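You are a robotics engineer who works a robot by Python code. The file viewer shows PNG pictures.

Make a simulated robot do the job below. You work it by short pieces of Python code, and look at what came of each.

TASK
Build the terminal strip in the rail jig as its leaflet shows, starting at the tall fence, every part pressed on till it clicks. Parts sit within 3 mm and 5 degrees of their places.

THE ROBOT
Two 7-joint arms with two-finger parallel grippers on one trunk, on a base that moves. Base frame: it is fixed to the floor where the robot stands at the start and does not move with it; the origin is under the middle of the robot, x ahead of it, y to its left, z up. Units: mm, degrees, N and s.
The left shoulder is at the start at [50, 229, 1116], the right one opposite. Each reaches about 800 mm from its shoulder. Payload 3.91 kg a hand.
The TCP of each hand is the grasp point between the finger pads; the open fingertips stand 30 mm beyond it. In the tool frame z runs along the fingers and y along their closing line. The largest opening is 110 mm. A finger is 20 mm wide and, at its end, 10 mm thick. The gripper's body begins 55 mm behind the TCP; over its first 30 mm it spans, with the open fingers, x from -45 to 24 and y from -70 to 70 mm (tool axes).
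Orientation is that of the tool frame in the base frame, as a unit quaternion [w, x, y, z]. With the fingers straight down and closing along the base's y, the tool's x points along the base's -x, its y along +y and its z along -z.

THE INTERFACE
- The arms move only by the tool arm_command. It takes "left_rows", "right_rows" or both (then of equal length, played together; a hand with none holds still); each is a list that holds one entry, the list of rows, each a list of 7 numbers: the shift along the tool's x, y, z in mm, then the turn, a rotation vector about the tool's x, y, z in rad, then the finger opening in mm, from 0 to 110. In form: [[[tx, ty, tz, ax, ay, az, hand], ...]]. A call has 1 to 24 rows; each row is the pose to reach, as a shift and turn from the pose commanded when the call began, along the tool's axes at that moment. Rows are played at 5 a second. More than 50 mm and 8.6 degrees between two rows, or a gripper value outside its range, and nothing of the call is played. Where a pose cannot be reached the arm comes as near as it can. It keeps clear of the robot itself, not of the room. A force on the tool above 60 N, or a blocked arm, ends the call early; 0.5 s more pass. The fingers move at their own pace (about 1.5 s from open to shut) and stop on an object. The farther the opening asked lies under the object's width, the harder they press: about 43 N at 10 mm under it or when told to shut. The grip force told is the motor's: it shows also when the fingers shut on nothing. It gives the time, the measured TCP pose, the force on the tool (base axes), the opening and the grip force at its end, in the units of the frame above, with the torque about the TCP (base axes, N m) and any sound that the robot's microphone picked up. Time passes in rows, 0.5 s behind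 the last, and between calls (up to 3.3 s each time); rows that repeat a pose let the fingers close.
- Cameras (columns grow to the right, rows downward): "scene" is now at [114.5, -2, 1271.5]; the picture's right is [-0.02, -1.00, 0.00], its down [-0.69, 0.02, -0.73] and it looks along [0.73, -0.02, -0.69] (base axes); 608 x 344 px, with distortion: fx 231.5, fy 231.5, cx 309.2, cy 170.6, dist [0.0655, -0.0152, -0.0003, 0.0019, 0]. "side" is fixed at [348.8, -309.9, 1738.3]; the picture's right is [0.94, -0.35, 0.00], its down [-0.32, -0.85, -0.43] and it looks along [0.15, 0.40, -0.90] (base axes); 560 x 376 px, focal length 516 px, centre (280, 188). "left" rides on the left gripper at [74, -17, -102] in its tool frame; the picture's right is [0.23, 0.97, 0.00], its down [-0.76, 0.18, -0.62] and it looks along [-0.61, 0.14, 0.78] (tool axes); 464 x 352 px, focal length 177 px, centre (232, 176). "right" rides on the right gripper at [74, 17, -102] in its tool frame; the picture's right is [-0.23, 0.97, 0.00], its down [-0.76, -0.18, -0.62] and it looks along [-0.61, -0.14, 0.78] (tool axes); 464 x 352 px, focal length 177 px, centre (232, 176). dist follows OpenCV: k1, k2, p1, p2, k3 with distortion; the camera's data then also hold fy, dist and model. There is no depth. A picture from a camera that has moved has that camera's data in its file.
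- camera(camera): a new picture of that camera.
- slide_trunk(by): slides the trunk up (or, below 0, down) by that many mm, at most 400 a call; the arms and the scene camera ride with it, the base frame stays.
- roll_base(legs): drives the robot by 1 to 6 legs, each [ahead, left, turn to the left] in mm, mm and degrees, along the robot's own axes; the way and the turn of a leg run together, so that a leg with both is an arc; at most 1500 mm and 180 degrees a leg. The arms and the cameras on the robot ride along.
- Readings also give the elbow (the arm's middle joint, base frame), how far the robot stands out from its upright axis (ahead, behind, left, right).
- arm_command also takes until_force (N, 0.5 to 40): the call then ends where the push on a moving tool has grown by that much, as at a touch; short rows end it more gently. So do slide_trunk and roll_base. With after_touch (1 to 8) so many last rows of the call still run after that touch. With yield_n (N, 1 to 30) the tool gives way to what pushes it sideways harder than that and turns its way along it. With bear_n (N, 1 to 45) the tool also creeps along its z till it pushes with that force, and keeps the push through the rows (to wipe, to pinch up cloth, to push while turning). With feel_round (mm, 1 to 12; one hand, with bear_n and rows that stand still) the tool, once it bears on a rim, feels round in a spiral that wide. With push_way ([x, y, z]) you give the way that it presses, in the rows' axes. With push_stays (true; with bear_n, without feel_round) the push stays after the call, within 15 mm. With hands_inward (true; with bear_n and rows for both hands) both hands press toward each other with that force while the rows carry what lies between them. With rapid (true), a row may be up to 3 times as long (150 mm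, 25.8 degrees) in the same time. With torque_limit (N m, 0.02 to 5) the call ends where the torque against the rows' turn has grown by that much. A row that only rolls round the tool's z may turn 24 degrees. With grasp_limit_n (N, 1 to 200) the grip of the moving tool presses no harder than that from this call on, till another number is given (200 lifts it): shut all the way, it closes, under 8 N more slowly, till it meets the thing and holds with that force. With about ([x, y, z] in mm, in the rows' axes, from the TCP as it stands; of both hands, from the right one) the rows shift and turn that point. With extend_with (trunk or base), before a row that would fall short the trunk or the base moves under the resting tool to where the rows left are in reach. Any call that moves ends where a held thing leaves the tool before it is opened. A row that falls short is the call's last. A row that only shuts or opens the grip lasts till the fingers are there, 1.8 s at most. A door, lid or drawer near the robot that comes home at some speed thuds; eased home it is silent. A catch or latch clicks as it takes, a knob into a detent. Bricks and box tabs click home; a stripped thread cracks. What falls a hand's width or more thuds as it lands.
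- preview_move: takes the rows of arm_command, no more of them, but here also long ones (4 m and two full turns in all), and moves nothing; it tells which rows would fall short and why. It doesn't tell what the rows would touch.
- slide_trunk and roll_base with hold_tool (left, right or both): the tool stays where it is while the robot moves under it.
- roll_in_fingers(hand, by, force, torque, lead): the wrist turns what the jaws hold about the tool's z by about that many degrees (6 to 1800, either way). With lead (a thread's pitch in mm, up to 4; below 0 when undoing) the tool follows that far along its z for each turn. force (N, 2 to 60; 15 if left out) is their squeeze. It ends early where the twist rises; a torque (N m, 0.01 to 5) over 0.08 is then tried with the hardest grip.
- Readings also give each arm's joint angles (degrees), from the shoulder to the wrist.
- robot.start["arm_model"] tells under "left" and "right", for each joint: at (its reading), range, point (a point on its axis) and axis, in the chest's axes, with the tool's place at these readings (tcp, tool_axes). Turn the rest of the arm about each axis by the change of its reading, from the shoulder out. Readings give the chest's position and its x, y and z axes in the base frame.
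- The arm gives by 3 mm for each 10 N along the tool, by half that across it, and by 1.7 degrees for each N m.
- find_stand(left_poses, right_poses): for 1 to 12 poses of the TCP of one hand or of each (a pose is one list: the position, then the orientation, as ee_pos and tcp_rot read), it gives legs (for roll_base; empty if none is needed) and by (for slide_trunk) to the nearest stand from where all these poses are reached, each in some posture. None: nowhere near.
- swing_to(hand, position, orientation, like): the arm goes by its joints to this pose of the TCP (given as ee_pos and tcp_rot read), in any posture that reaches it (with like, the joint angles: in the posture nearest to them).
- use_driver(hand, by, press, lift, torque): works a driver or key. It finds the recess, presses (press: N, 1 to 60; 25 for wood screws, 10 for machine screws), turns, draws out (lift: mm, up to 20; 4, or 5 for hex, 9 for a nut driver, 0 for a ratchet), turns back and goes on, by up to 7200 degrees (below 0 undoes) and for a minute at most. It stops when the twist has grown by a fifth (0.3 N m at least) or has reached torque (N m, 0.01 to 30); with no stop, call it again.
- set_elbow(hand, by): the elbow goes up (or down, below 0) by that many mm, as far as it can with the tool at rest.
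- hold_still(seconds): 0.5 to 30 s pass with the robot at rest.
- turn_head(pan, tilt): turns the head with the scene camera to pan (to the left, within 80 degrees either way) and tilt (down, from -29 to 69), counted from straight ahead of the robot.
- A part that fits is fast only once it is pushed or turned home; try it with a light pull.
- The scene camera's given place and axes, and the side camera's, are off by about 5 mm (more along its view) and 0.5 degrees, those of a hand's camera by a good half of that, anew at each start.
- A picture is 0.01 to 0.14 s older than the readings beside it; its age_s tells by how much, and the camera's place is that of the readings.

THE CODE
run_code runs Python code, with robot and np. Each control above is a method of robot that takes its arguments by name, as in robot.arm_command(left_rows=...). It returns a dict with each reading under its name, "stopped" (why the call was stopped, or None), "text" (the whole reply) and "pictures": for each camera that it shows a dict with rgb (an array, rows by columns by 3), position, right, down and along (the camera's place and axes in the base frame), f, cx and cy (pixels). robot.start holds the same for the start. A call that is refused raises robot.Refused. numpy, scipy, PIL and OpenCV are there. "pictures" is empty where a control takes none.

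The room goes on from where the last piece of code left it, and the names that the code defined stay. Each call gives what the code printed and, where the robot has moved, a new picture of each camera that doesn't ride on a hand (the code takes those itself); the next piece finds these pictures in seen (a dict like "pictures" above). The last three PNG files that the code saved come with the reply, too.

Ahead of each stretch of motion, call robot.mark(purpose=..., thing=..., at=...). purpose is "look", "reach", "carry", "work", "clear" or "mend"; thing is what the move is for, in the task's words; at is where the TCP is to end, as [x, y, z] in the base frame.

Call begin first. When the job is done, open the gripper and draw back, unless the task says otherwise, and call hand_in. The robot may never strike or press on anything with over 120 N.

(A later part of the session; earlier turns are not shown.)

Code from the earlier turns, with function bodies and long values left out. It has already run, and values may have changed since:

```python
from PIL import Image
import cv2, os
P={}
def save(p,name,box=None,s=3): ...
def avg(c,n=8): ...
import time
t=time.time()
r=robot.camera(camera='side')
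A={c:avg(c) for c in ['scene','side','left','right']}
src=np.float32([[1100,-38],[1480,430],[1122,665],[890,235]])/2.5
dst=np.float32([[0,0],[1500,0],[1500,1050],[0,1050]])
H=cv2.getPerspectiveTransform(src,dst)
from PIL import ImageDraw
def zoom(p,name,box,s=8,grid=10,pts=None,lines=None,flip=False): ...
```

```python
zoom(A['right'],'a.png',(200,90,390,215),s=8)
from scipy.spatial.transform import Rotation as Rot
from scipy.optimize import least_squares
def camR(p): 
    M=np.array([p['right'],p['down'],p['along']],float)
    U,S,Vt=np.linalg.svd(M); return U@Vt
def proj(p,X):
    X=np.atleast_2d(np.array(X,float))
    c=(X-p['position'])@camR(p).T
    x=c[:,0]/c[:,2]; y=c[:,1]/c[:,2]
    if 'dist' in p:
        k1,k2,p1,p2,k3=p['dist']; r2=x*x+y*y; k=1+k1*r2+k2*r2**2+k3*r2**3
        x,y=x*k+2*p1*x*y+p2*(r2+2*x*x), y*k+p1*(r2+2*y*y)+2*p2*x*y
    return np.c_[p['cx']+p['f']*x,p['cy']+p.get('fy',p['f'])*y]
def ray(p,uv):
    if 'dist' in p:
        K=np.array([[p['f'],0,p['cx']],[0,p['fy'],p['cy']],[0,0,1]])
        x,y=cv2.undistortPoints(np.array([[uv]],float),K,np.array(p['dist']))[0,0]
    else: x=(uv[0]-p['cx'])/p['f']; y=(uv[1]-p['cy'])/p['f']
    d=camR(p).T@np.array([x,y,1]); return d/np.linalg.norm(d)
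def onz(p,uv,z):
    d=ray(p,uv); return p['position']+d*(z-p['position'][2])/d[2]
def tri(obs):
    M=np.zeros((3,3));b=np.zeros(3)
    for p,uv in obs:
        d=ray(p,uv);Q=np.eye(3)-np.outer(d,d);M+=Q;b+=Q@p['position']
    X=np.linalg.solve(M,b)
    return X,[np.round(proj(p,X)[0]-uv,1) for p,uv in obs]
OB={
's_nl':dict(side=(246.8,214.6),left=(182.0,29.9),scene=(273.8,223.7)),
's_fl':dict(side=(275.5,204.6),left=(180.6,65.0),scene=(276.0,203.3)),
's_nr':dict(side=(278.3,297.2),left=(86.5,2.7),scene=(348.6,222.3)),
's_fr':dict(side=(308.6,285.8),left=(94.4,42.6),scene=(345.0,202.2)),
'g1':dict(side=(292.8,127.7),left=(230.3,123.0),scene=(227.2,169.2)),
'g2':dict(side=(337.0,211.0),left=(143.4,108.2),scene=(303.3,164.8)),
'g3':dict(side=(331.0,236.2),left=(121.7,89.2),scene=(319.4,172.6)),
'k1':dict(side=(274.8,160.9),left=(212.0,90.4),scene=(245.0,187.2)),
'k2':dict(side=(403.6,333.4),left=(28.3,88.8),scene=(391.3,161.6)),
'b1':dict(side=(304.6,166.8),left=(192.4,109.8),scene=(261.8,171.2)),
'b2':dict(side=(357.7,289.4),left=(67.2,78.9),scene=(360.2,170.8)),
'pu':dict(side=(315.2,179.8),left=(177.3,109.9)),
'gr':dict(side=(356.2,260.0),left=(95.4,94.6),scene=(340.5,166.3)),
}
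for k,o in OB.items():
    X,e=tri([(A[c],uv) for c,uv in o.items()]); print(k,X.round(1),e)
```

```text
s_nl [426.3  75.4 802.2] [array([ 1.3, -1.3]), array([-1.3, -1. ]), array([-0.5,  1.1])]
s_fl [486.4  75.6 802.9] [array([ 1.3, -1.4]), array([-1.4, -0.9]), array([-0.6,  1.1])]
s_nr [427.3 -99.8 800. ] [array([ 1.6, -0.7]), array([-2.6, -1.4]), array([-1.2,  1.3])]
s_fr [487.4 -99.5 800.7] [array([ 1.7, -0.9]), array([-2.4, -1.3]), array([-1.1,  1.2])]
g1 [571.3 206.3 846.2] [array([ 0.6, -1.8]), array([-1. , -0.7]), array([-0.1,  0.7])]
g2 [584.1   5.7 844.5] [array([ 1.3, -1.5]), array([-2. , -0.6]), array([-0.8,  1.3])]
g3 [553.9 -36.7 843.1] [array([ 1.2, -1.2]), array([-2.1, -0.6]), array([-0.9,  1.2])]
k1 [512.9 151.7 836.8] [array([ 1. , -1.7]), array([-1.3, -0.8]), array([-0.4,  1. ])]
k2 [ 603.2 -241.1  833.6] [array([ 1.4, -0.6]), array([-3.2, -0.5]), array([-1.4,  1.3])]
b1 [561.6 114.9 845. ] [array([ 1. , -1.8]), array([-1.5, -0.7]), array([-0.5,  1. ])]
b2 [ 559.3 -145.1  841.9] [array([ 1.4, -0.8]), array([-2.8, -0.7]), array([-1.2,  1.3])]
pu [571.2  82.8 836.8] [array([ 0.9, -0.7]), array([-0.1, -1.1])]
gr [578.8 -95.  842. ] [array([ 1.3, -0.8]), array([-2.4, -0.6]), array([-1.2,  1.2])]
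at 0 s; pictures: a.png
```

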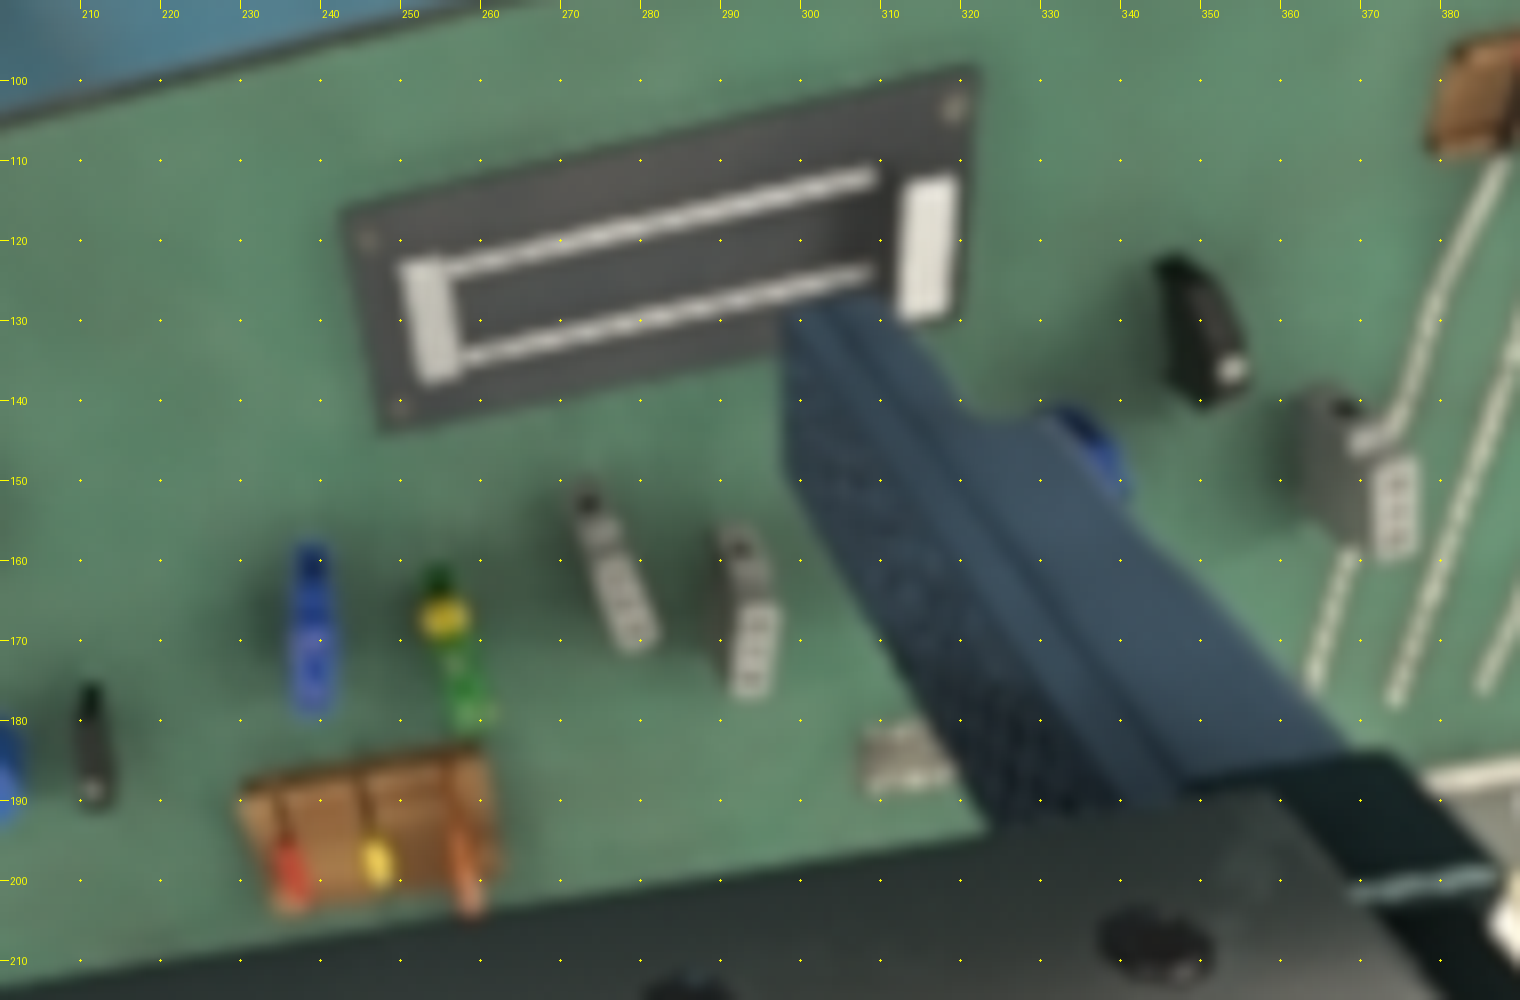

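```python
for k,uv in dict(s_nl=(319.2,103.6),s_nr=(246.0,119.9),s_fr=(250.2,141.1),g1=(374.3,153.7),g2=(294.3,171.5),g3=(278.0,165.7),k1=(354.0,136.2),k2=(211.6,188.7),b2=(239.2,173.7)).items(): OB[k]['right']=uv
OB.update({
'tf_nl':dict(side=(252.6,211.4),left=(174.1,35.0),scene=(277.0,213.2),right=(319.6,111.8)),
'tf_nr':dict(side=(254.4,217.5),left=(166.9,33.2),scene=(283.0,213.1),right=(313.0,112.8)),
'tf_fl':dict(side=(272.2,204.7),left=(173.4,60.0),scene=(278.2,199.6),right=(318.4,129.2)),
'tf_fr':dict(side=(274.4,210.6),left=(166.8,58.4),scene=(283.7,199.5),right=(312.2,130.2)),
'lf_nl':dict(side=(279.0,284.1),left=(99.6,13.0),scene=(338.6,218.6),right=(255.5,122.0)),
'lf_nr':dict(side=(281.4,290.4),left=(91.8,10.8),scene=(344.2,218.4),right=(249.9,122.8)),
'lf_fl':dict(side=(299.5,276.6),left=(103.5,39.0),scene=(337.2,204.7),right=(257.6,137.1)),
'lf_fr':dict(side=(301.9,282.7),left=(96.9,37.7),scene=(342.3,204.6),right=(252.4,138.2)),
'r_nl':dict(side=(339.9,130.0),left=(216.2,149.2),scene=(245.3,156.6)),
'r_fl':dict(side=(355.6,125.5),left=(213.9,158.8),scene=(247.2,148.4)),
'r_nr':dict(side=(363.4,183.0),left=(170.9,137.8),scene=(286.8,157.2)),
'r_fr':dict(side=(379.4,177.7),left=(170.3,148.6),scene=(287.6,149.2)),
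})
VIEWS={c:(c,A[c]) for c in A}
CAL={c:np.zeros(6) for c in A}
def corr(p,c,v=None):
    v=CAL[c] if v is None else v
    R=camR(p); q=dict(p)
    q['position']=p['position']+R.T@v[:3]
    R2=Rot.from_rotvec(np.radians(v[3:])).as_matrix()@R
    q['right'],q['down'],q['along']=R2
    return q
SIG={'scene':[4,4,7,.5,.5,.5],'side':[4,4,7,.5,.5,.5],'left':[2,2,3.5,.3,.3,.3],'right':[2,2,3.5,.3,.3,.3]}
LEVEL=[['s_nl','s_fl','s_nr','s_fr'],['g1','g2','g3','b1','b2','pu','gr'],['k1','k2'],['tf_nl','tf_nr','tf_fl','tf_fr'],['lf_nl','lf_nr','lf_fl','lf_fr'],['r_nl','r_fl','r_nr','r_fr']]
def bundle(verbose=True):
    names=list(OB); cams=list(CAL)
    X0=[tri([(corr(VIEWS[v][1],VIEWS[v][0]),uv) for v,uv in OB[k].items()])[0] for k in names]
    def f(x):
        C={c:x[6*i:6*i+6] for i,c in enumerate(cams)}
        X=dict(zip(names,x[24:].reshape(-1,3)))
        V={v:corr(p,c,C[c]) for v,(c,p) in VIEWS.items()}
        r=[C[c]/SIG[c] for c in cams]
        for v in V:
            ks=[k for k in names if v in OB[k]]
            if ks: r.append(((proj(V[v],[X[k] for k in ks])-np.array([OB[k][v] for k in ks]))/0.3).ravel())
        for L in LEVEL:
            z=np.array([X[k][2] for k in L]); r.append((z-z.mean())/0.1)
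        return np.concatenate(r)
    s=least_squares(f,np.r_[np.concatenate([CAL[c] for c in cams]),np.ravel(X0)],loss='soft_l1')
    for i,c in enumerate(cams): CAL[c]=s.x[6*i:6*i+6]
    X=dict(zip(names,s.x[24:].reshape(-1,3)))
    sd=np.sqrt(np.diag(np.linalg.inv(s.jac.T@s.jac)))
    if verbose:
        for c in cams: print(c,CAL[c].round(2))
        for i,k in enumerate(names): print(k,X[k].round(1),sd[24+3*i:27+3*i].round(1),{v:tuple(np.round(proj(corr(VIEWS[v][1],VIEWS[v][0]),X[k])[0]-uv,1).tolist()) for v,uv in OB[k].items()})
    return X
XP=bundle()
```

```text
scene [-1.8   2.48  8.72  0.11  0.19  0.02]
side [ 1.19 -1.65  3.07 -0.1  -0.16 -0.19]
left [-0.31  0.75 -0.75  0.01  0.1   0.02]
right [-0.75 -0.5  -1.83 -0.04  0.06  0.23]
s_nl [428.2  76.7 800.7] [2.7 1.9 5.3] {'side': (-0.1, 0.1), 'left': (0.1, 0.4), 'scene': (0.1, 0.1), 'right': (-0.1, -0.2)}
s_fl [488.4  76.9 800.7] [3.  1.9 5.3] {'side': (-0.0, 0.0), 'left': (0.0, 0.0), 'scene': (0.0, 0.0)}
s_nr [428.6 -97.4 800.7] [2.8 2.1 5.3] {'side': (0.0, -0.1), 'left': (-0.1, -0.0), 'scene': (-0.2, 0.1), 'right': (0.0, 0.1)}
s_fr [488.5 -97.2 800.7] [3.1 2.2 5.3] {'side': (0.1, -0.2), 'left': (-0.0, -0.3), 'scene': (-0.1, -0.1), 'right': (-0.1, 0.1)}
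g1 [575.3 208.4 840.6] [3.6 2.6 4.9] {'side': (-0.2, -0.1), 'left': (-0.0, -0.1), 'scene': (0.4, -0.2), 'right': (0.1, 0.2)}
g2 [586.7   7.1 840.6] [3.6 1.9 4.9] {'side': (0.2, -0.0), 'left': (0.1, -0.1), 'scene': (0.0, 0.3), 'right': (-0.0, -0.0)}
g3 [555.9 -35.3 840.6] [3.4 2.  4.9] {'side': (0.0, 0.1), 'left': (0.1, 0.1), 'scene': (0.1, 0.1), 'right': (0.0, -0.3)}
k1 [515.9 153.3 832.3] [3.2 2.2 5.1] {'side': (0.0, -0.0), 'left': (-0.1, 0.1), 'scene': (0.1, 0.1), 'right': (0.1, -0.0)}
k2 [ 604.4 -238.8  832.3] [3.9 3.2 5.1] {'side': (-0.1, -0.1), 'left': (0.1, 0.0), 'scene': (0.2, 0.0), 'right': (-0.2, 0.1)}
b1 [564.7 116.4 840.6] [3.4 2.1 4.9] {'side': (0.0, -0.2), 'left': (-0.0, -0.1), 'scene': (0.2, 0.1)}
b2 [ 560.6 -143.   840.6] [3.4 2.5 4.9] {'side': (-0.1, 0.0), 'left': (0.0, -0.0), 'scene': (0.0, 0.0), 'right': (0.0, 0.2)}
pu [573.   82.5 840.6] [3.5 2.  4.9] {'side': (-0.0, -0.1), 'left': (-0.1, -0.0)}
gr [580.3 -93.2 840.6] [3.6 2.2 4.9] {'side': (-0.1, 0.1), 'left': (0.0, -0.0), 'scene': (-0.1, -0.2)}
tf_nl [437.9  68.2 827.6] [2.7 1.8 4.9] {'side': (-0.4, 0.1), 'left': (0.0, 0.1), 'scene': (-0.2, 0.2), 'right': (-0.2, 0.4)}
tf_nr [437.9  54.7 827.6] [2.7 1.8 4.9] {'side': (0.1, 0.1), 'left': (-0.1, -0.2), 'scene': (-0.3, 0.2), 'right': (0.2, 0.7)}
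tf_fl [478.6  68.1 827.6] [2.9 1.8 4.9] {'side': (-0.0, -0.1), 'left': (0.1, 0.1), 'scene': (0.0, -0.1), 'right': (-0.3, -0.5)}
tf_fr [478.6  54.8 827.6] [2.9 1.8 4.9] {'side': (0.2, -0.0), 'left': (-0.1, -0.1), 'scene': (0.1, -0.1), 'right': (0.2, -0.3)}
lf_nl [438.  -75.4 803.5] [2.8 2.  5.2] {'side': (-0.1, -0.2), 'left': (-0.1, -0.0), 'scene': (0.1, -0.2), 'right': (-0.0, 0.0)}
lf_nr [437.9 -88.6 803.5] [2.8 2.1 5.2] {'side': (-0.0, 0.1), 'left': (0.1, -0.1), 'scene': (0.1, -0.0), 'right': (0.3, 0.4)}
lf_fl [478.5 -76.2 803.5] [3.  2.1 5.2] {'side': (-0.0, 0.1), 'left': (0.1, 0.3), 'scene': (-0.1, 0.0), 'right': (-0.2, -0.4)}
lf_fr [478.8 -88.8 803.5] [3.  2.1 5.2] {'side': (0.3, 0.2), 'left': (-0.0, -0.0), 'scene': (-0.1, -0.0), 'right': (0.3, -0.4)}
r_nl [677.  189.4 800.3] [4.5 2.8 5.6] {'side': (0.1, 0.4), 'left': (0.1, -0.2), 'scene': (-0.5, -0.6)}
r_fl [713.  188.4 800.3] [4.8 2.8 5.6] {'side': (0.1, 0.2), 'left': (0.1, 0.2), 'scene': (-0.1, 0.4)}
r_nr [671.   59.  800.2] [4.4 2.2 5.6] {'side': (-0.2, -0.1), 'left': (-0.2, 0.0), 'scene': (0.0, -0.5)}
r_fr [706.8  58.2 800.3] [4.7 2.2 5.6] {'side': (0.0, -0.0), 'left': (-0.1, 0.1), 'scene': (-0.0, 0.3)}
at 0 s; pictures: none, as the robot has not moved
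```

```python
C={c:corr(A[c],c) for c in A}
def T(**o):
    X,e=tri([(C[c],uv) for c,uv in o.items()]); return X.round(1),[tuple(x.tolist()) for x in e]
print('board bl',T(side=(356,94),scene=(225,143.3),left=(236,171)))
print('board br',T(side=(447.6,266.5),left=(94,145.5)))
for uv in [(230,40.5),(356,40)]:
    print(ray(C['scene'],uv))
print('title P',T(side=(513.5,87),scene=(292,46.5)))
print('num2',T(side=(466,46),scene=(254.5,55.5)))
print('num7',T(side=(459,122),scene=(289.5,86)))
for uv in [(150,253),(300,250),(450,246)]: print('edge',onz(C['scene'],uv,793).round())
def ortho(p,x0,x1,y0,y1,z,s=4):
    # picture: up = +x, right = -y
    xs=x1-(np.arange(int((x1-x0)*s))+.5)/s; ys=y1-(np.arange(int((y1-y0)*s))+.5)/s
    Y,X=np.meshgrid(ys,xs)
    uv=proj(p,np.c_[X.ravel(),Y.ravel(),np.full(X.size,z)])-0.5
    im=cv2.remap(p['rgb'],uv[:,0].reshape(X.shape).astype(np.float32),uv[:,1].reshape(X.shape).astype(np.float32),cv2.INTER_CUBIC)
    im=Image.fromarray(im); d=ImageDraw.Draw(im); g=10 if s>=4 else 20
    for x in range(int(np.ceil(x0/g))*g,int(x1)+1,g):
        d.text((0,(x1-x)*s-5),str(x),fill=(255,255,0))
        for y in range(int(np.ceil(y0/g))*g,int(y1)+1,g):
            U,V=(y1-y)*s,(x1-x)*s; d.ellipse([U-1,V-1,U+1,V+1],fill=(255,255,0))
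    for y in range(int(np.ceil(y0/g))*g,int(y1)+1,g): d.text(((y1-y)*s-8,0),str(y),fill=(255,255,0))
    return im
ortho(C['side'],400,760,-270,240,840.6,3).save('a.png')
zoom(A['side'],'b.png',(220,0,300,100),s=10)
zoom(A['scene'],'c.png',(320,0,560,170),s=6)
```

```text
board bl (array([748.2, 266.5, 795.3]), [(-0.7, -0.0), (0.4, 0.4), (0.0, 0.7)])
board br (array([ 745.8, -155.7,  800.7]), [(0.1, -0.1), (-0.0, -0.1)])
[ 0.9332894   0.26346782 -0.24404018]
[ 0.94983248 -0.18885953 -0.2492997 ]
title P (array([ 890.6,   35.7, 1045.9]), [(-0.1, -0.6), (0.3, 0.2)])
num2 (array([ 874.1,  149.6, 1027. ]), [(-0.0, -0.1), (0.1, 0.0)])
num7 (array([829.4,  47.9, 954. ]), [(0.0, 0.3), (-0.1, -0.1)])
edge [370. 331. 793.]
edge [366.  16. 793.]
edge [ 372. -307.  793.]
at 0 s; pictures: a.png, b.png, c.png
```

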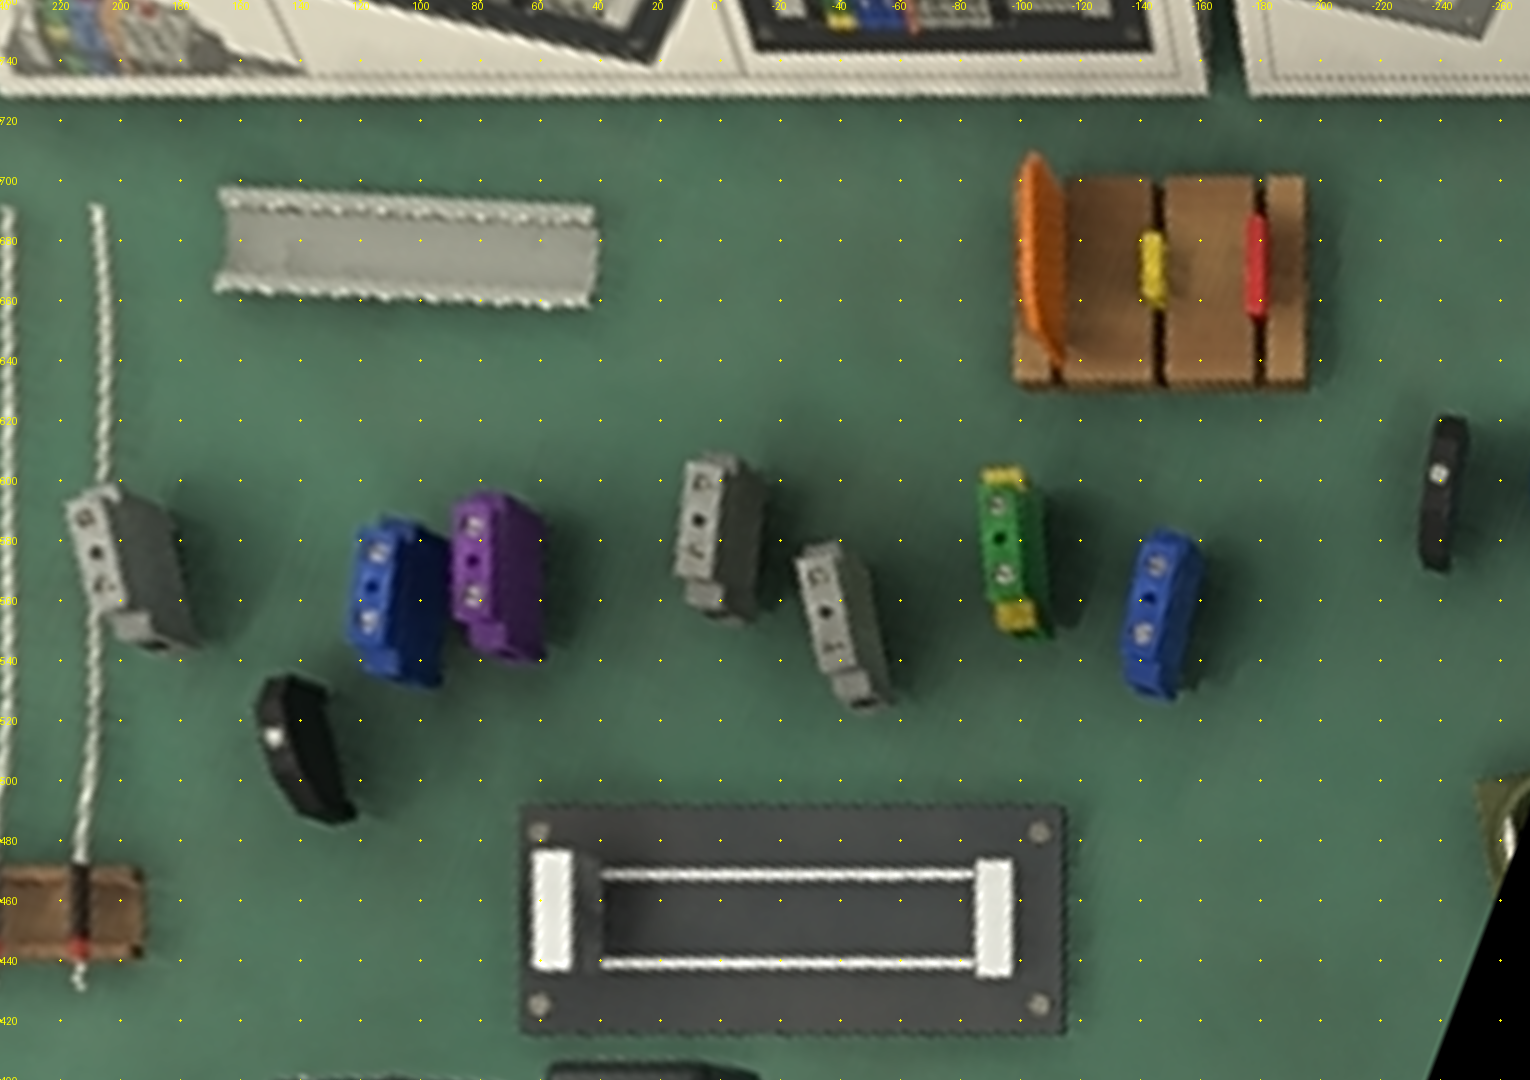

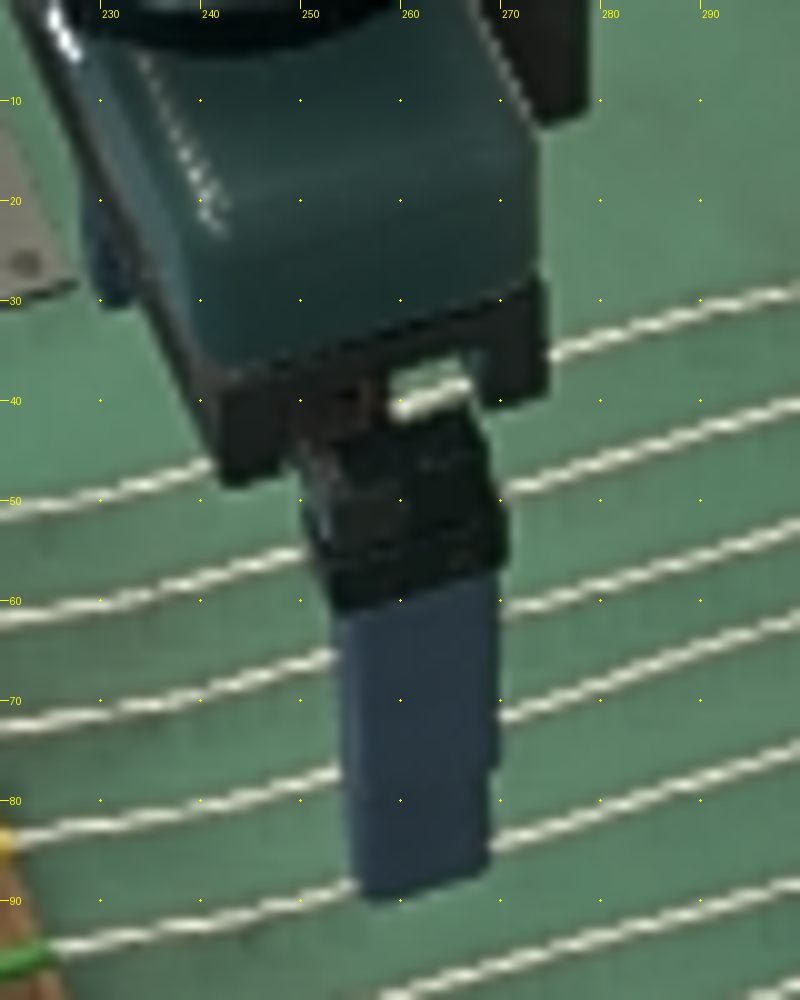

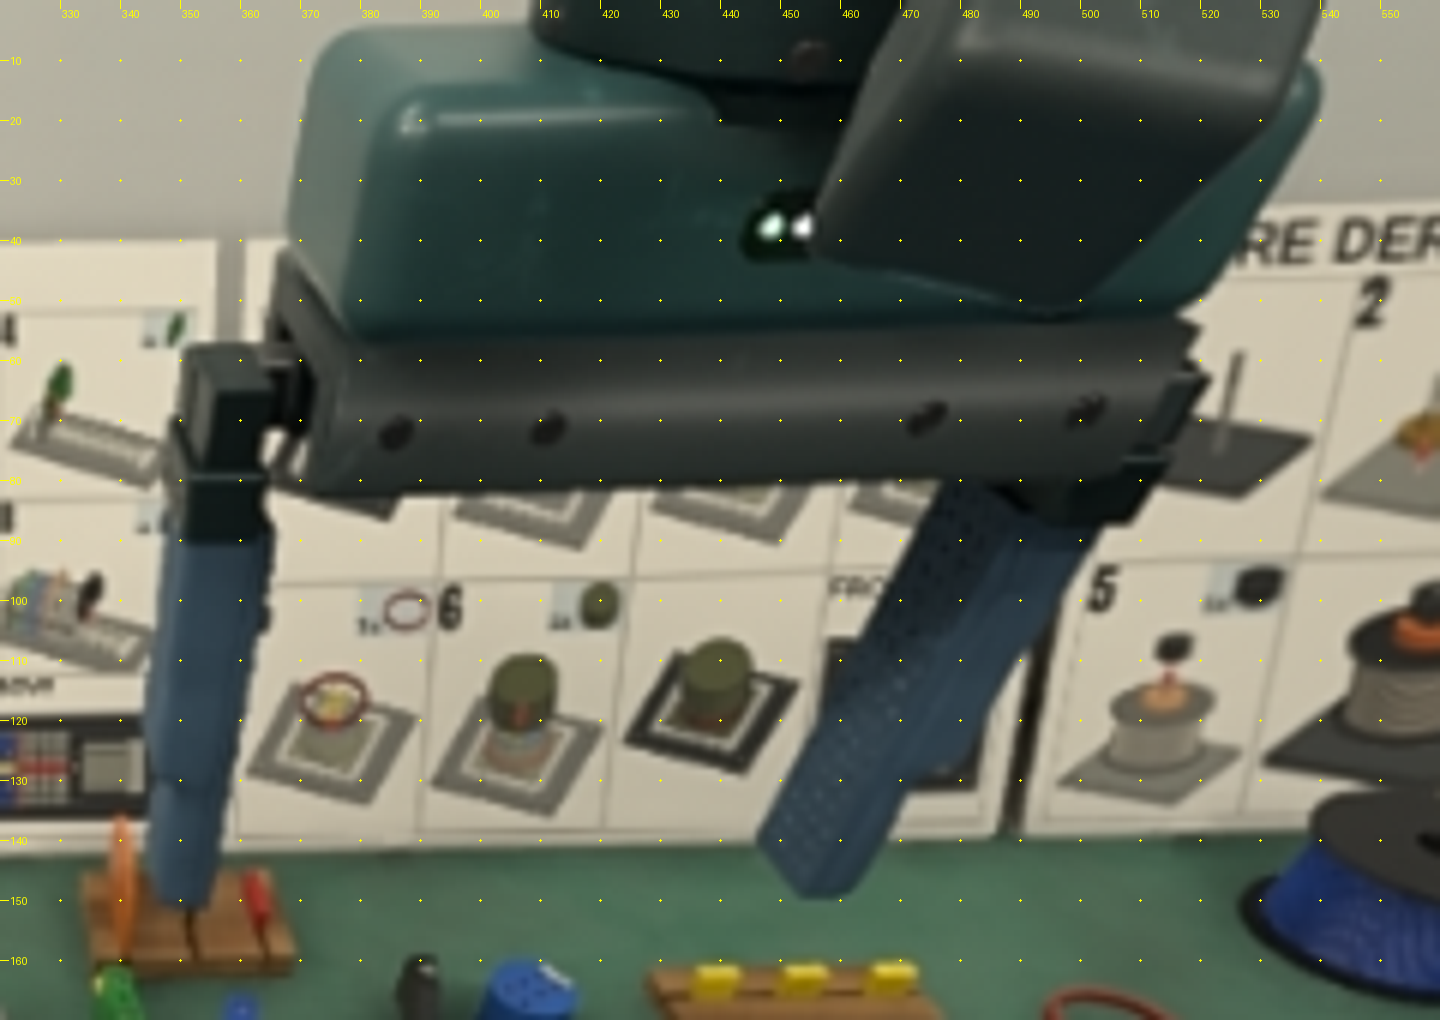

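```python
for uv in [(165,325),(390,318),(317,290)]: print('floor',onz(C['scene'],uv,0).round())
print('leg',T(scene=(390,318),right=(194,85)), T(scene=(165,325),right=(371,39)))
print('wheel',T(scene=(317,290),right=(213,20)))
def Rz(yaw):  # fingers down, tool x pointing at 'yaw' degrees in base
    a=np.radians(yaw); x=np.array([np.cos(a),np.sin(a),0]); z=np.array([0,0,-1.]); return np.c_[x,np.cross(z,x),z]
def quat(R): 
    q=Rot.from_matrix(R).as_quat(); return [float(q[3]),*map(float,q[:3])]
def qR(q): return Rot.from_quat([q[1],q[2],q[3],q[0]]).as_matrix()
poses=[[692,124,824,*quat(Rz(-92))],[692,124,900,*quat(Rz(-92))],[458,40,860,*quat(Rz(-90))],[458,-40,930,*quat(Rz(-90))],[575,208,860,*quat(Rz(-75))],[604,-239,850,*quat(Rz(-95))],[604,-239,930,*quat(Rz(-95))],[680,-105,940,*quat(Rz(-90))],[680,-176,840,*quat(Rz(180))],[680,-176,930,*quat(Rz(180))]]
r=robot.find_stand(left_poses=poses); print(r['text'])
r=robot.find_stand(left_poses=poses[:5],right_poses=poses[2:4]+poses[5:]); print(r['text'])
import inspect
print([m for m in dir(robot) if not m.startswith('_')])
```

```text
floor [442. 654.   0.]
floor [ 444. -380.    0.]
floor [567. -46.   0.]
leg (array([ 450. , -389.1,  -27.1]), [(0.3, 0.1), (0.2, 0.1)]) (array([461.2, 693.3, -76.5]), [(0.1, 0.1), (0.1, 0.1)])
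wheel (array([236.9, -62.4, 945.2]), [(38.9, -4.7), (40.8, -17.1)])
legs: [[75.0, -150.0, 0.0], [0.0, 0.0, -30.0]]
by: 0.0
legs: [[225.0, 0.0, 0.0]]
by: 0.0
['Refused', 'start']
at 0 s; pictures: scene, side
```

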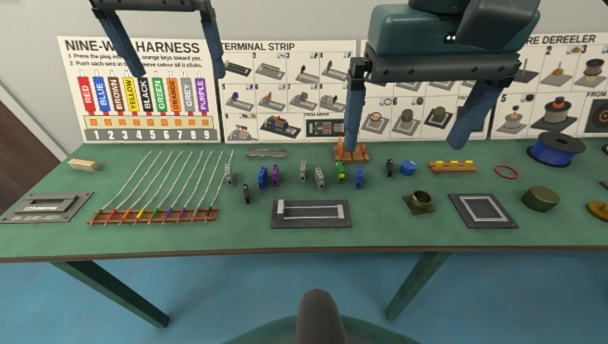

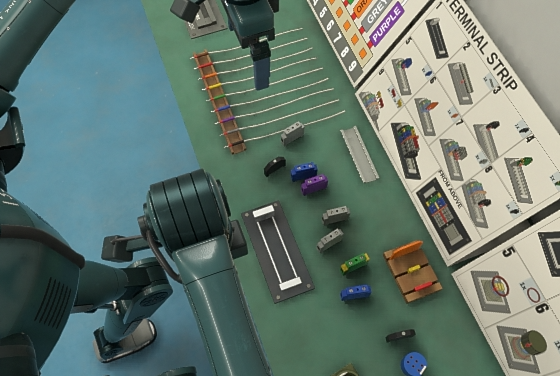

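```python
print('chest thing',T(side=(113,248),scene=(317,295)))
AM=robot.start['arm_model']
def fk(h,q):
    m=AM[h]; R=np.eye(3); t=np.zeros(3); pts=[]
    for i in range(7):
        a=np.array(m['axis'][i]); a=a/np.linalg.norm(a); p=np.array(m['point'][i])
        pts.append(R@p+t)
        Ri=cv2.Rodrigues(a*np.radians(q[i]-m['at'][i]))[0]
        t=R@(p-Ri@p)+t; R=R@Ri
    return R@np.array(m['tcp'])+t, R@np.array(m['tool_axes']).T, np.array(pts)
def ik(h,p,R,stand,q0=None):
    x,y,hd,z=stand; Rc=Rot.from_euler('z',hd,degrees=True).as_matrix()
    pc=Rc.T@(np.array(p)-[x,y,z]); Rt=Rc.T@R
    rg=np.array(AM[h]['range']); mid=rg.mean(1); hw=(rg[:,1]-rg[:,0])/2
    q0=np.array([60,30,-60,70,-60,100,-60.]) if q0 is None else q0
    def f(q):
        t,Rq,_=fk(h,q)
        return np.r_[t-pc,200*cv2.Rodrigues(Rt.T@Rq)[0].ravel(),0.5*((q-mid)/hw)**3]
    s=least_squares(f,q0,bounds=(rg[:,0],rg[:,1]),max_nfev=40)
    return s.x,np.linalg.norm(s.fun[:6]),fk(h,s.x)[2]@Rc.T+[x,y,z]
for st in [(75,-150,-30,1117),(110,-170,-30,1117),(150,-260,0,1117),(130,-230,-15,1117)]:
    print(st)
    for ps in poses:
        q,e,pts=ik('left',ps[:3],qR(ps[3:]),st); print('  ',ps[:3],q.round(),round(e,1),pts[3].round())
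```

```text
chest thing (array([ 206.1,   -2.5, 1023.5]), [(-2.5, 5.6), (-6.7, -6.9)])
(75, -150, -30, 1117)
   [692, 124, 824] [ 60.  82. -74.  84. -93.  75. -61.] 0.0 [ 434.  258. 1090.]
   [692, 124, 900] [ 74.  85. -77.  87. -91.  87. -60.] 0.0 [ 427.  265. 1108.]
   [458, 40, 860] [  32.  104.  -56.  142. -101.   66.  -15.] 0.0 [ 366.  298. 1174.]
   [458, -40, 930] [ 77.  83. -76. 143. -90.  92.  -1.] 0.0 [ 434.  260. 1109.]
   [575, 208, 860] [ 14. 118. -54. 107. -69.  48. -53.] 0.0 [ 357.  278. 1245.]
   [604, -239, 850] [ 79.  39. -88.  90. -99.  85. -14.] 0.0 [ 538.   53. 1068.]
   [604, -239, 930] [ 96.  39. -97.  91. -86.  86. -13.] 0.0 [ 541.   54. 1139.]
   [680, -105, 940] [ 83.  57. -77.  88. -94.  97. -29.] 0.0 [ 518.  146. 1098.]
   [680, -176, 840] [  82.   44.  -93.   79.  -94.   80. -115.] 0.0 [ 536.   83. 1082.]
   [680, -176, 930] [  88.   46.  -86.   81.  -92.   92. -115.] 0.0 [ 537.   88. 1109.]
(110, -170, -30, 1117)
   [692, 124, 824] [ 49.  89. -67.  92. -91.  72. -59.] 0.0 [ 441.  261. 1108.]
   [692, 124, 900] [ 68.  92. -74.  95. -90.  84. -59.] 0.0 [ 430.  268. 1120.]
   [458, 40, 860] [  3. 121. -42. 144. -96.  44. -18.] 16.1 [ 409.  236. 1267.]
   [458, -40, 930] [ 15.  73.  -8. 144. -90. 108.  -2.] 23.0 [ 452.  238. 1032.]
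   [575, 208, 860] [ 46. 118. -78. 112. -81.  58. -51.] 0.0 [ 333.  293. 1207.]
   [604, -239, 850] [  76.   43.  -85.  100. -101.   87.   -8.] 0.0 [ 568.   59. 1060.]
   [604, -239, 930] [ 98.  44. -99. 102. -85.  85.  -7.] 0.0 [ 572.   59. 1145.]
   [680, -105, 940] [ 81.  63. -76.  99. -93.  96. -25.] 0.0 [ 537.  157. 1098.]
   [680, -176, 840] [  83.   51.  -95.   91.  -95.   79. -109.] 0.0 [ 563.   95. 1089.]
   [680, -176, 930] [  85.   52.  -83.   93.  -93.   93. -109.] 0.0 [ 563.  100. 1103.]
(150, -260, 0, 1117)
   [692, 124, 824] [ 77.  51. -88.  69. -95.  79. -74.] 0.0 [ 406.  197. 1070.]
   [692, 124, 900] [ 84.  53. -86.  72. -93.  89. -73.] 0.0 [ 402.  204. 1099.]
   [458, 40, 860] [  46.   78.  -58.  134. -104.   87.  -37.] 0.0 [ 264.  269. 1069.]
   [458, -40, 930] [ 92.  65. -92. 138. -89.  90. -17.] 0.0 [ 350.  241. 1122.]
   [575, 208, 860] [ 75.  78. -84.  93. -94.  81. -60.] 0.0 [ 284.  267. 1096.]
   [604, -239, 850] [ 80.  17. -91.  90. -99.  86. -22.] 0.0 [ 498.   41. 1065.]
   [604, -239, 930] [ 91.  18. -91.  91. -89.  89. -21.] 0.0 [ 501.   44. 1123.]
   [680, -105, 940] [ 97.  31. -98.  82. -83.  86. -40.] 0.0 [ 474.  113. 1148.]
   [680, -176, 840] [  78.   20.  -88.   75. -100.   85. -125.] 0.0 [ 492.   57. 1058.]
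   [680, -176, 930] [  82.   20.  -77.   77. -100.   98. -125.] 0.0 [ 495.   58. 1079.]
(130, -230, -15, 1117)
   [692, 124, 824] [ 70.  72. -82.  82. -95.  78. -67.] 0.0 [ 418.  229. 1080.]
   [692, 124, 900] [ 84.  74. -87.  85. -91.  87. -67.] 0.0 [ 413.  235. 1107.]
   [458, 40, 860] [  34.  100.  -56.  142. -102.   71.  -28.] 0.0 [ 307.  279. 1153.]
   [458, -40, 930] [ 47.  76. -43. 144. -91. 101. -11.] 4.0 [ 388.  245. 1066.]
   [575, 208, 860] [ 36. 100. -57. 102. -86.  69. -56.] 0.0 [ 303.  279. 1156.]
   [604, -239, 850] [  79.   32.  -89.   97. -100.   86.  -15.] 0.0 [ 535.   53. 1065.]
   [604, -239, 930] [ 92.  33. -92.  99. -88.  89. -14.] 0.0 [ 539.   54. 1127.]
   [680, -105, 940] [ 87.  50. -84.  93. -92.  94. -32.] 0.0 [ 504.  138. 1108.]
   [680, -176, 840] [  81.   38.  -93.   85.  -96.   81. -117.] 0.0 [ 529.   79. 1077.]
   [680, -176, 930] [  98.   38. -101.   87.  -84.   84. -117.] 0.0 [ 529.   82. 1147.]
at 0 s; pictures: none, as the robot has not moved
```

```python
print('toe',onz(C['side'],(156,328),20).round())
for z in (350,400,450,500): print('knee',onz(C['side'],(172,275),z).round())
print('right cam thing',[onz(C['right'],(213,20),z).round() for z in (0,400,700,1000)])
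print([onz(C['scene'],(317,290),z).round() for z in (1000,1100,1150,1200)])
for st in [(125,-245,0,1117),(115,-240,0,1117)]:
    print(st)
    for ps in poses:
        q,e,pts=ik('left',ps[:3],qR(ps[3:]),st); print('  ',ps[:3],q.round(),round(e,1),pts[3].round())
zoom(A['side'],'a.png',(0,120,260,376),s=5,grid=20)
zoom(A['scene'],'b.png',(150,220,560,344),s=3,grid=20)
```

```text
toe [ 84. 125.  20.]
knee [214. 165. 350.]
knee [219. 148. 400.]
knee [224. 131. 450.]
knee [229. 114. 500.]
right cam thing [array([ 177., -177.,    0.]), array([ 204., -150.,  400.]), array([ 224., -130.,  700.]), array([ 244., -109., 1000.])]
[array([ 213.,  -10., 1000.]), array([ 177.,   -6., 1100.]), array([ 159.,   -4., 1150.]), array([ 142.,   -3., 1200.])]
(125, -245, 0, 1117)
   [692, 124, 824] [ 78.  45. -89.  61. -94.  80. -75.] 0.0 [ 404.  189. 1069.]
   [692, 124, 900] [ 82.  47. -81.  65. -96.  91. -74.] 0.0 [ 400.  196. 1089.]
   [458, 40, 860] [  53.   72.  -64.  130. -104.   89.  -35.] 0.0 [ 269.  274. 1058.]
   [458, -40, 930] [ 87.  59. -85. 132. -90.  92. -17.] 0.0 [ 350.  240. 1108.]
   [575, 208, 860] [ 77.  72. -85.  89. -94.  82. -58.] 0.0 [ 285.  274. 1093.]
   [604, -239, 850] [ 81.  13. -92.  81. -98.  85. -26.] 0.0 [ 478.   32. 1070.]
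   [604, -239, 930] [ 89.  13. -88.  83. -91.  91. -25.] 0.0 [ 481.   35. 1113.]
   [680, -105, 940] [ 96.  26. -97.  73. -84.  87. -43.] 0.0 [ 462.  101. 1143.]
   [680, -176, 840] [  80.   14.  -89.   65.  -98.   84. -129.] 0.0 [ 475.   42. 1062.]
   [680, -176, 930] [  94.   15.  -96.   67.  -85.   87. -128.] 0.0 [ 479.   47. 1135.]
(115, -240, 0, 1117)
   [692, 124, 824] [ 79.  42. -90.  58. -93.  79. -76.] 0.0 [ 403.  184. 1070.]
   [692, 124, 900] [ 82.  44. -81.  62. -97.  91. -75.] 0.0 [ 399.  191. 1089.]
   [458, 40, 860] [  56.   70.  -67.  128. -104.   90.  -35.] 0.0 [ 270.  275. 1056.]
   [458, -40, 930] [ 90.  58. -89. 130. -90.  91. -18.] 0.0 [ 348.  240. 1117.]
   [575, 208, 860] [ 77.  70. -86.  87. -94.  82. -58.] 0.0 [ 285.  275. 1092.]
   [604, -239, 850] [ 82.  11. -92.  78. -97.  84. -28.] 0.0 [ 470.   28. 1072.]
   [604, -239, 930] [ 88.  12. -87.  79. -92.  92. -27.] 0.0 [ 473.   31. 1110.]
   [680, -105, 940] [ 95.  24. -96.  70. -85.  88. -44.] 0.0 [ 456.   95. 1139.]
   [680, -176, 840] [  84.   12.  -96.   60.  -92.   80. -131.] 0.0 [ 470.   33. 1081.]
   [680, -176, 930] [  91.   13.  -91.   63.  -89.   90. -130.] 0.0 [ 471.   41. 1121.]
at 0 s; pictures: a.png, b.png
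```

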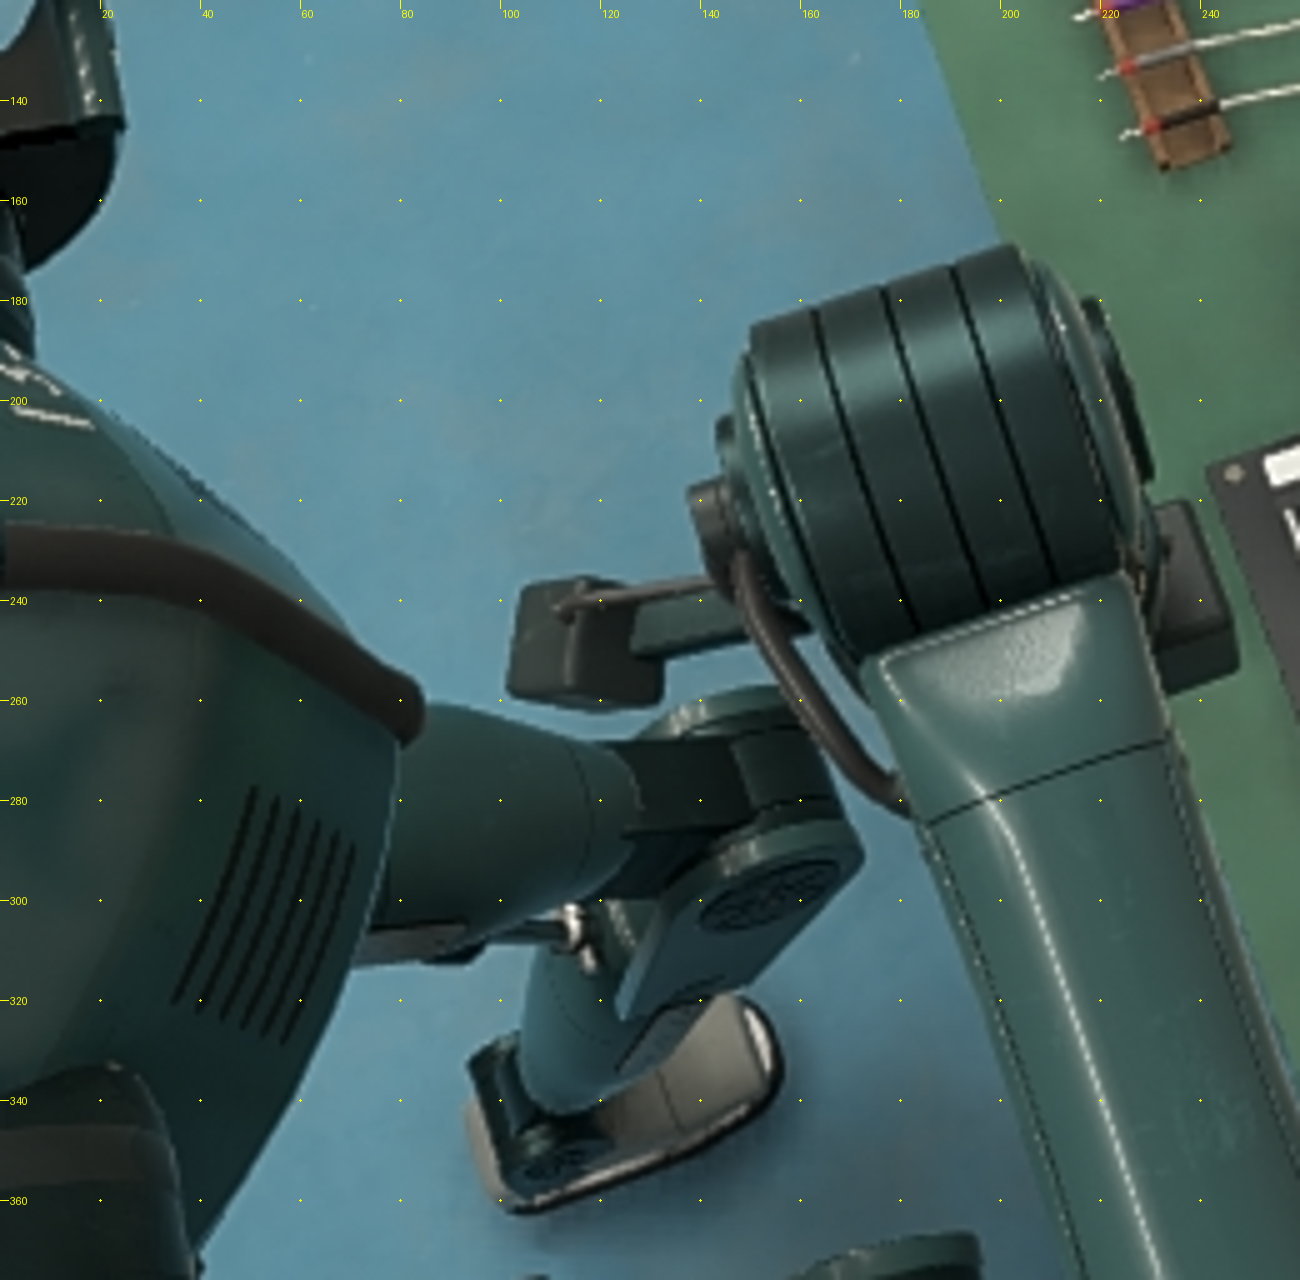

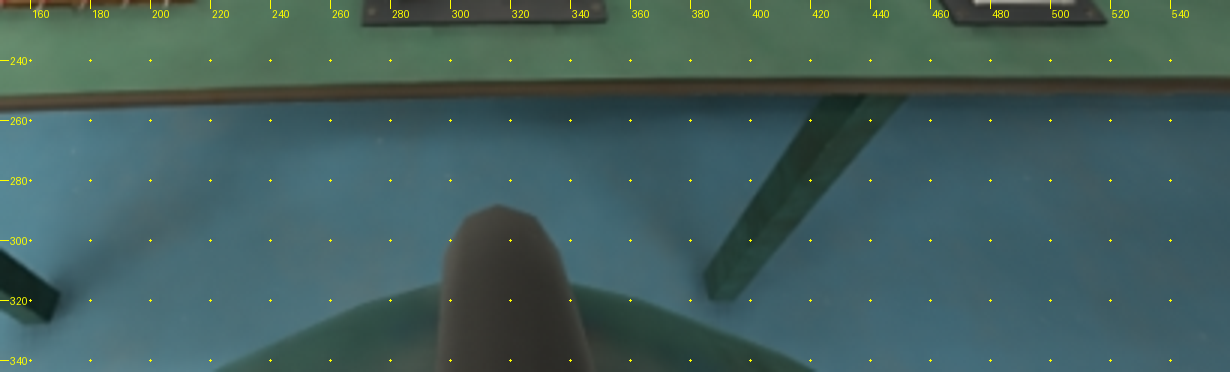

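```python
robot.mark(purpose="reach",thing="rail (stand from which all terminal strip parts are reached)",at=[602,-43,1153])
r=robot.roll_base(legs=[[115,-235,0]]); print(r['text']); LAST=r
B={c:avg(c,6) for c in A}
for c in B: print(c,{k:v for k,v in B[c].items() if k in('position','along','right')})
save(B['left'],'l.png',s=3); save(B['right'],'r.png',s=2)
```

```text
time: 2.7
left_ee_pos: [600.1, -43.3, 1152.2]
left_tcp_rot: [-0.001, 0.0, 1.0, 0.0]
left_contact_force: [0.0, -0.6, -0.1]
left_wrist_torque: [-0.02, 0.0, -0.01]
left_grip_width: 109.9
left_grasp_force: 0.0
left_joint angles: [109.7, 34.4, -77.9, 80.2, -76.6, 115.2, -129.4]
left_elbow: [414.7, 150.9, 1211.9]
right_ee_pos: [447.2, -343.5, 1130.6]
right_tcp_rot: [0.0, 0.002, 1.0, 0.0]
right_contact_force: [0.5, -0.1, 0.1]
right_wrist_torque: [-0.03, -0.01, 0.01]
right_grip_width: 110.2
right_grasp_force: 0.0
right_joint angles: [102.5, 31.9, -63.3, 113.1, -65.0, 115.1, -90.5]
right_elbow: [427.1, -615.3, 1183.4]
trunk travel left (down, up): [-336.0, 167.0]
robot x, y, heading: [116.7, -234.4, 0.0]
stands out: [534.0, 295.0, 457.0, 445.0]
chest position: [113.8, -233.3, 1117.0]
chest axes: [[1.0, -0.0023, 0.0002], [0.0023, 1.0, -0.0005], [-0.0002, 0.0005, 1.0]]
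head pan, tilt: [-1.3, 43.4]
scene {'position': array([ 227.5, -236.1, 1271.6]), 'right': array([-2.520e-02, -9.997e-01,  5.000e-04]), 'along': array([ 0.7262, -0.0186, -0.6872])}
side {'position': array([ 348.8, -309.9, 1738.3]), 'right': array([ 0.9364, -0.3509,  0.    ]), 'along': array([ 0.1501,  0.4005, -0.9039])}
left {'position': array([ 526.6,  -59.4, 1255.2]), 'right': array([-2.277e-01,  9.737e-01,  9.000e-04]), 'along': array([ 0.6075,  0.1428, -0.7814])}
right {'position': array([ 374.3, -329.1, 1232. ]), 'right': array([ 2.290e-01,  9.734e-01, -3.000e-04]), 'along': array([ 0.607 , -0.143 , -0.7817])}
at 3 s; pictures: scene, side, l.png, r.png
```

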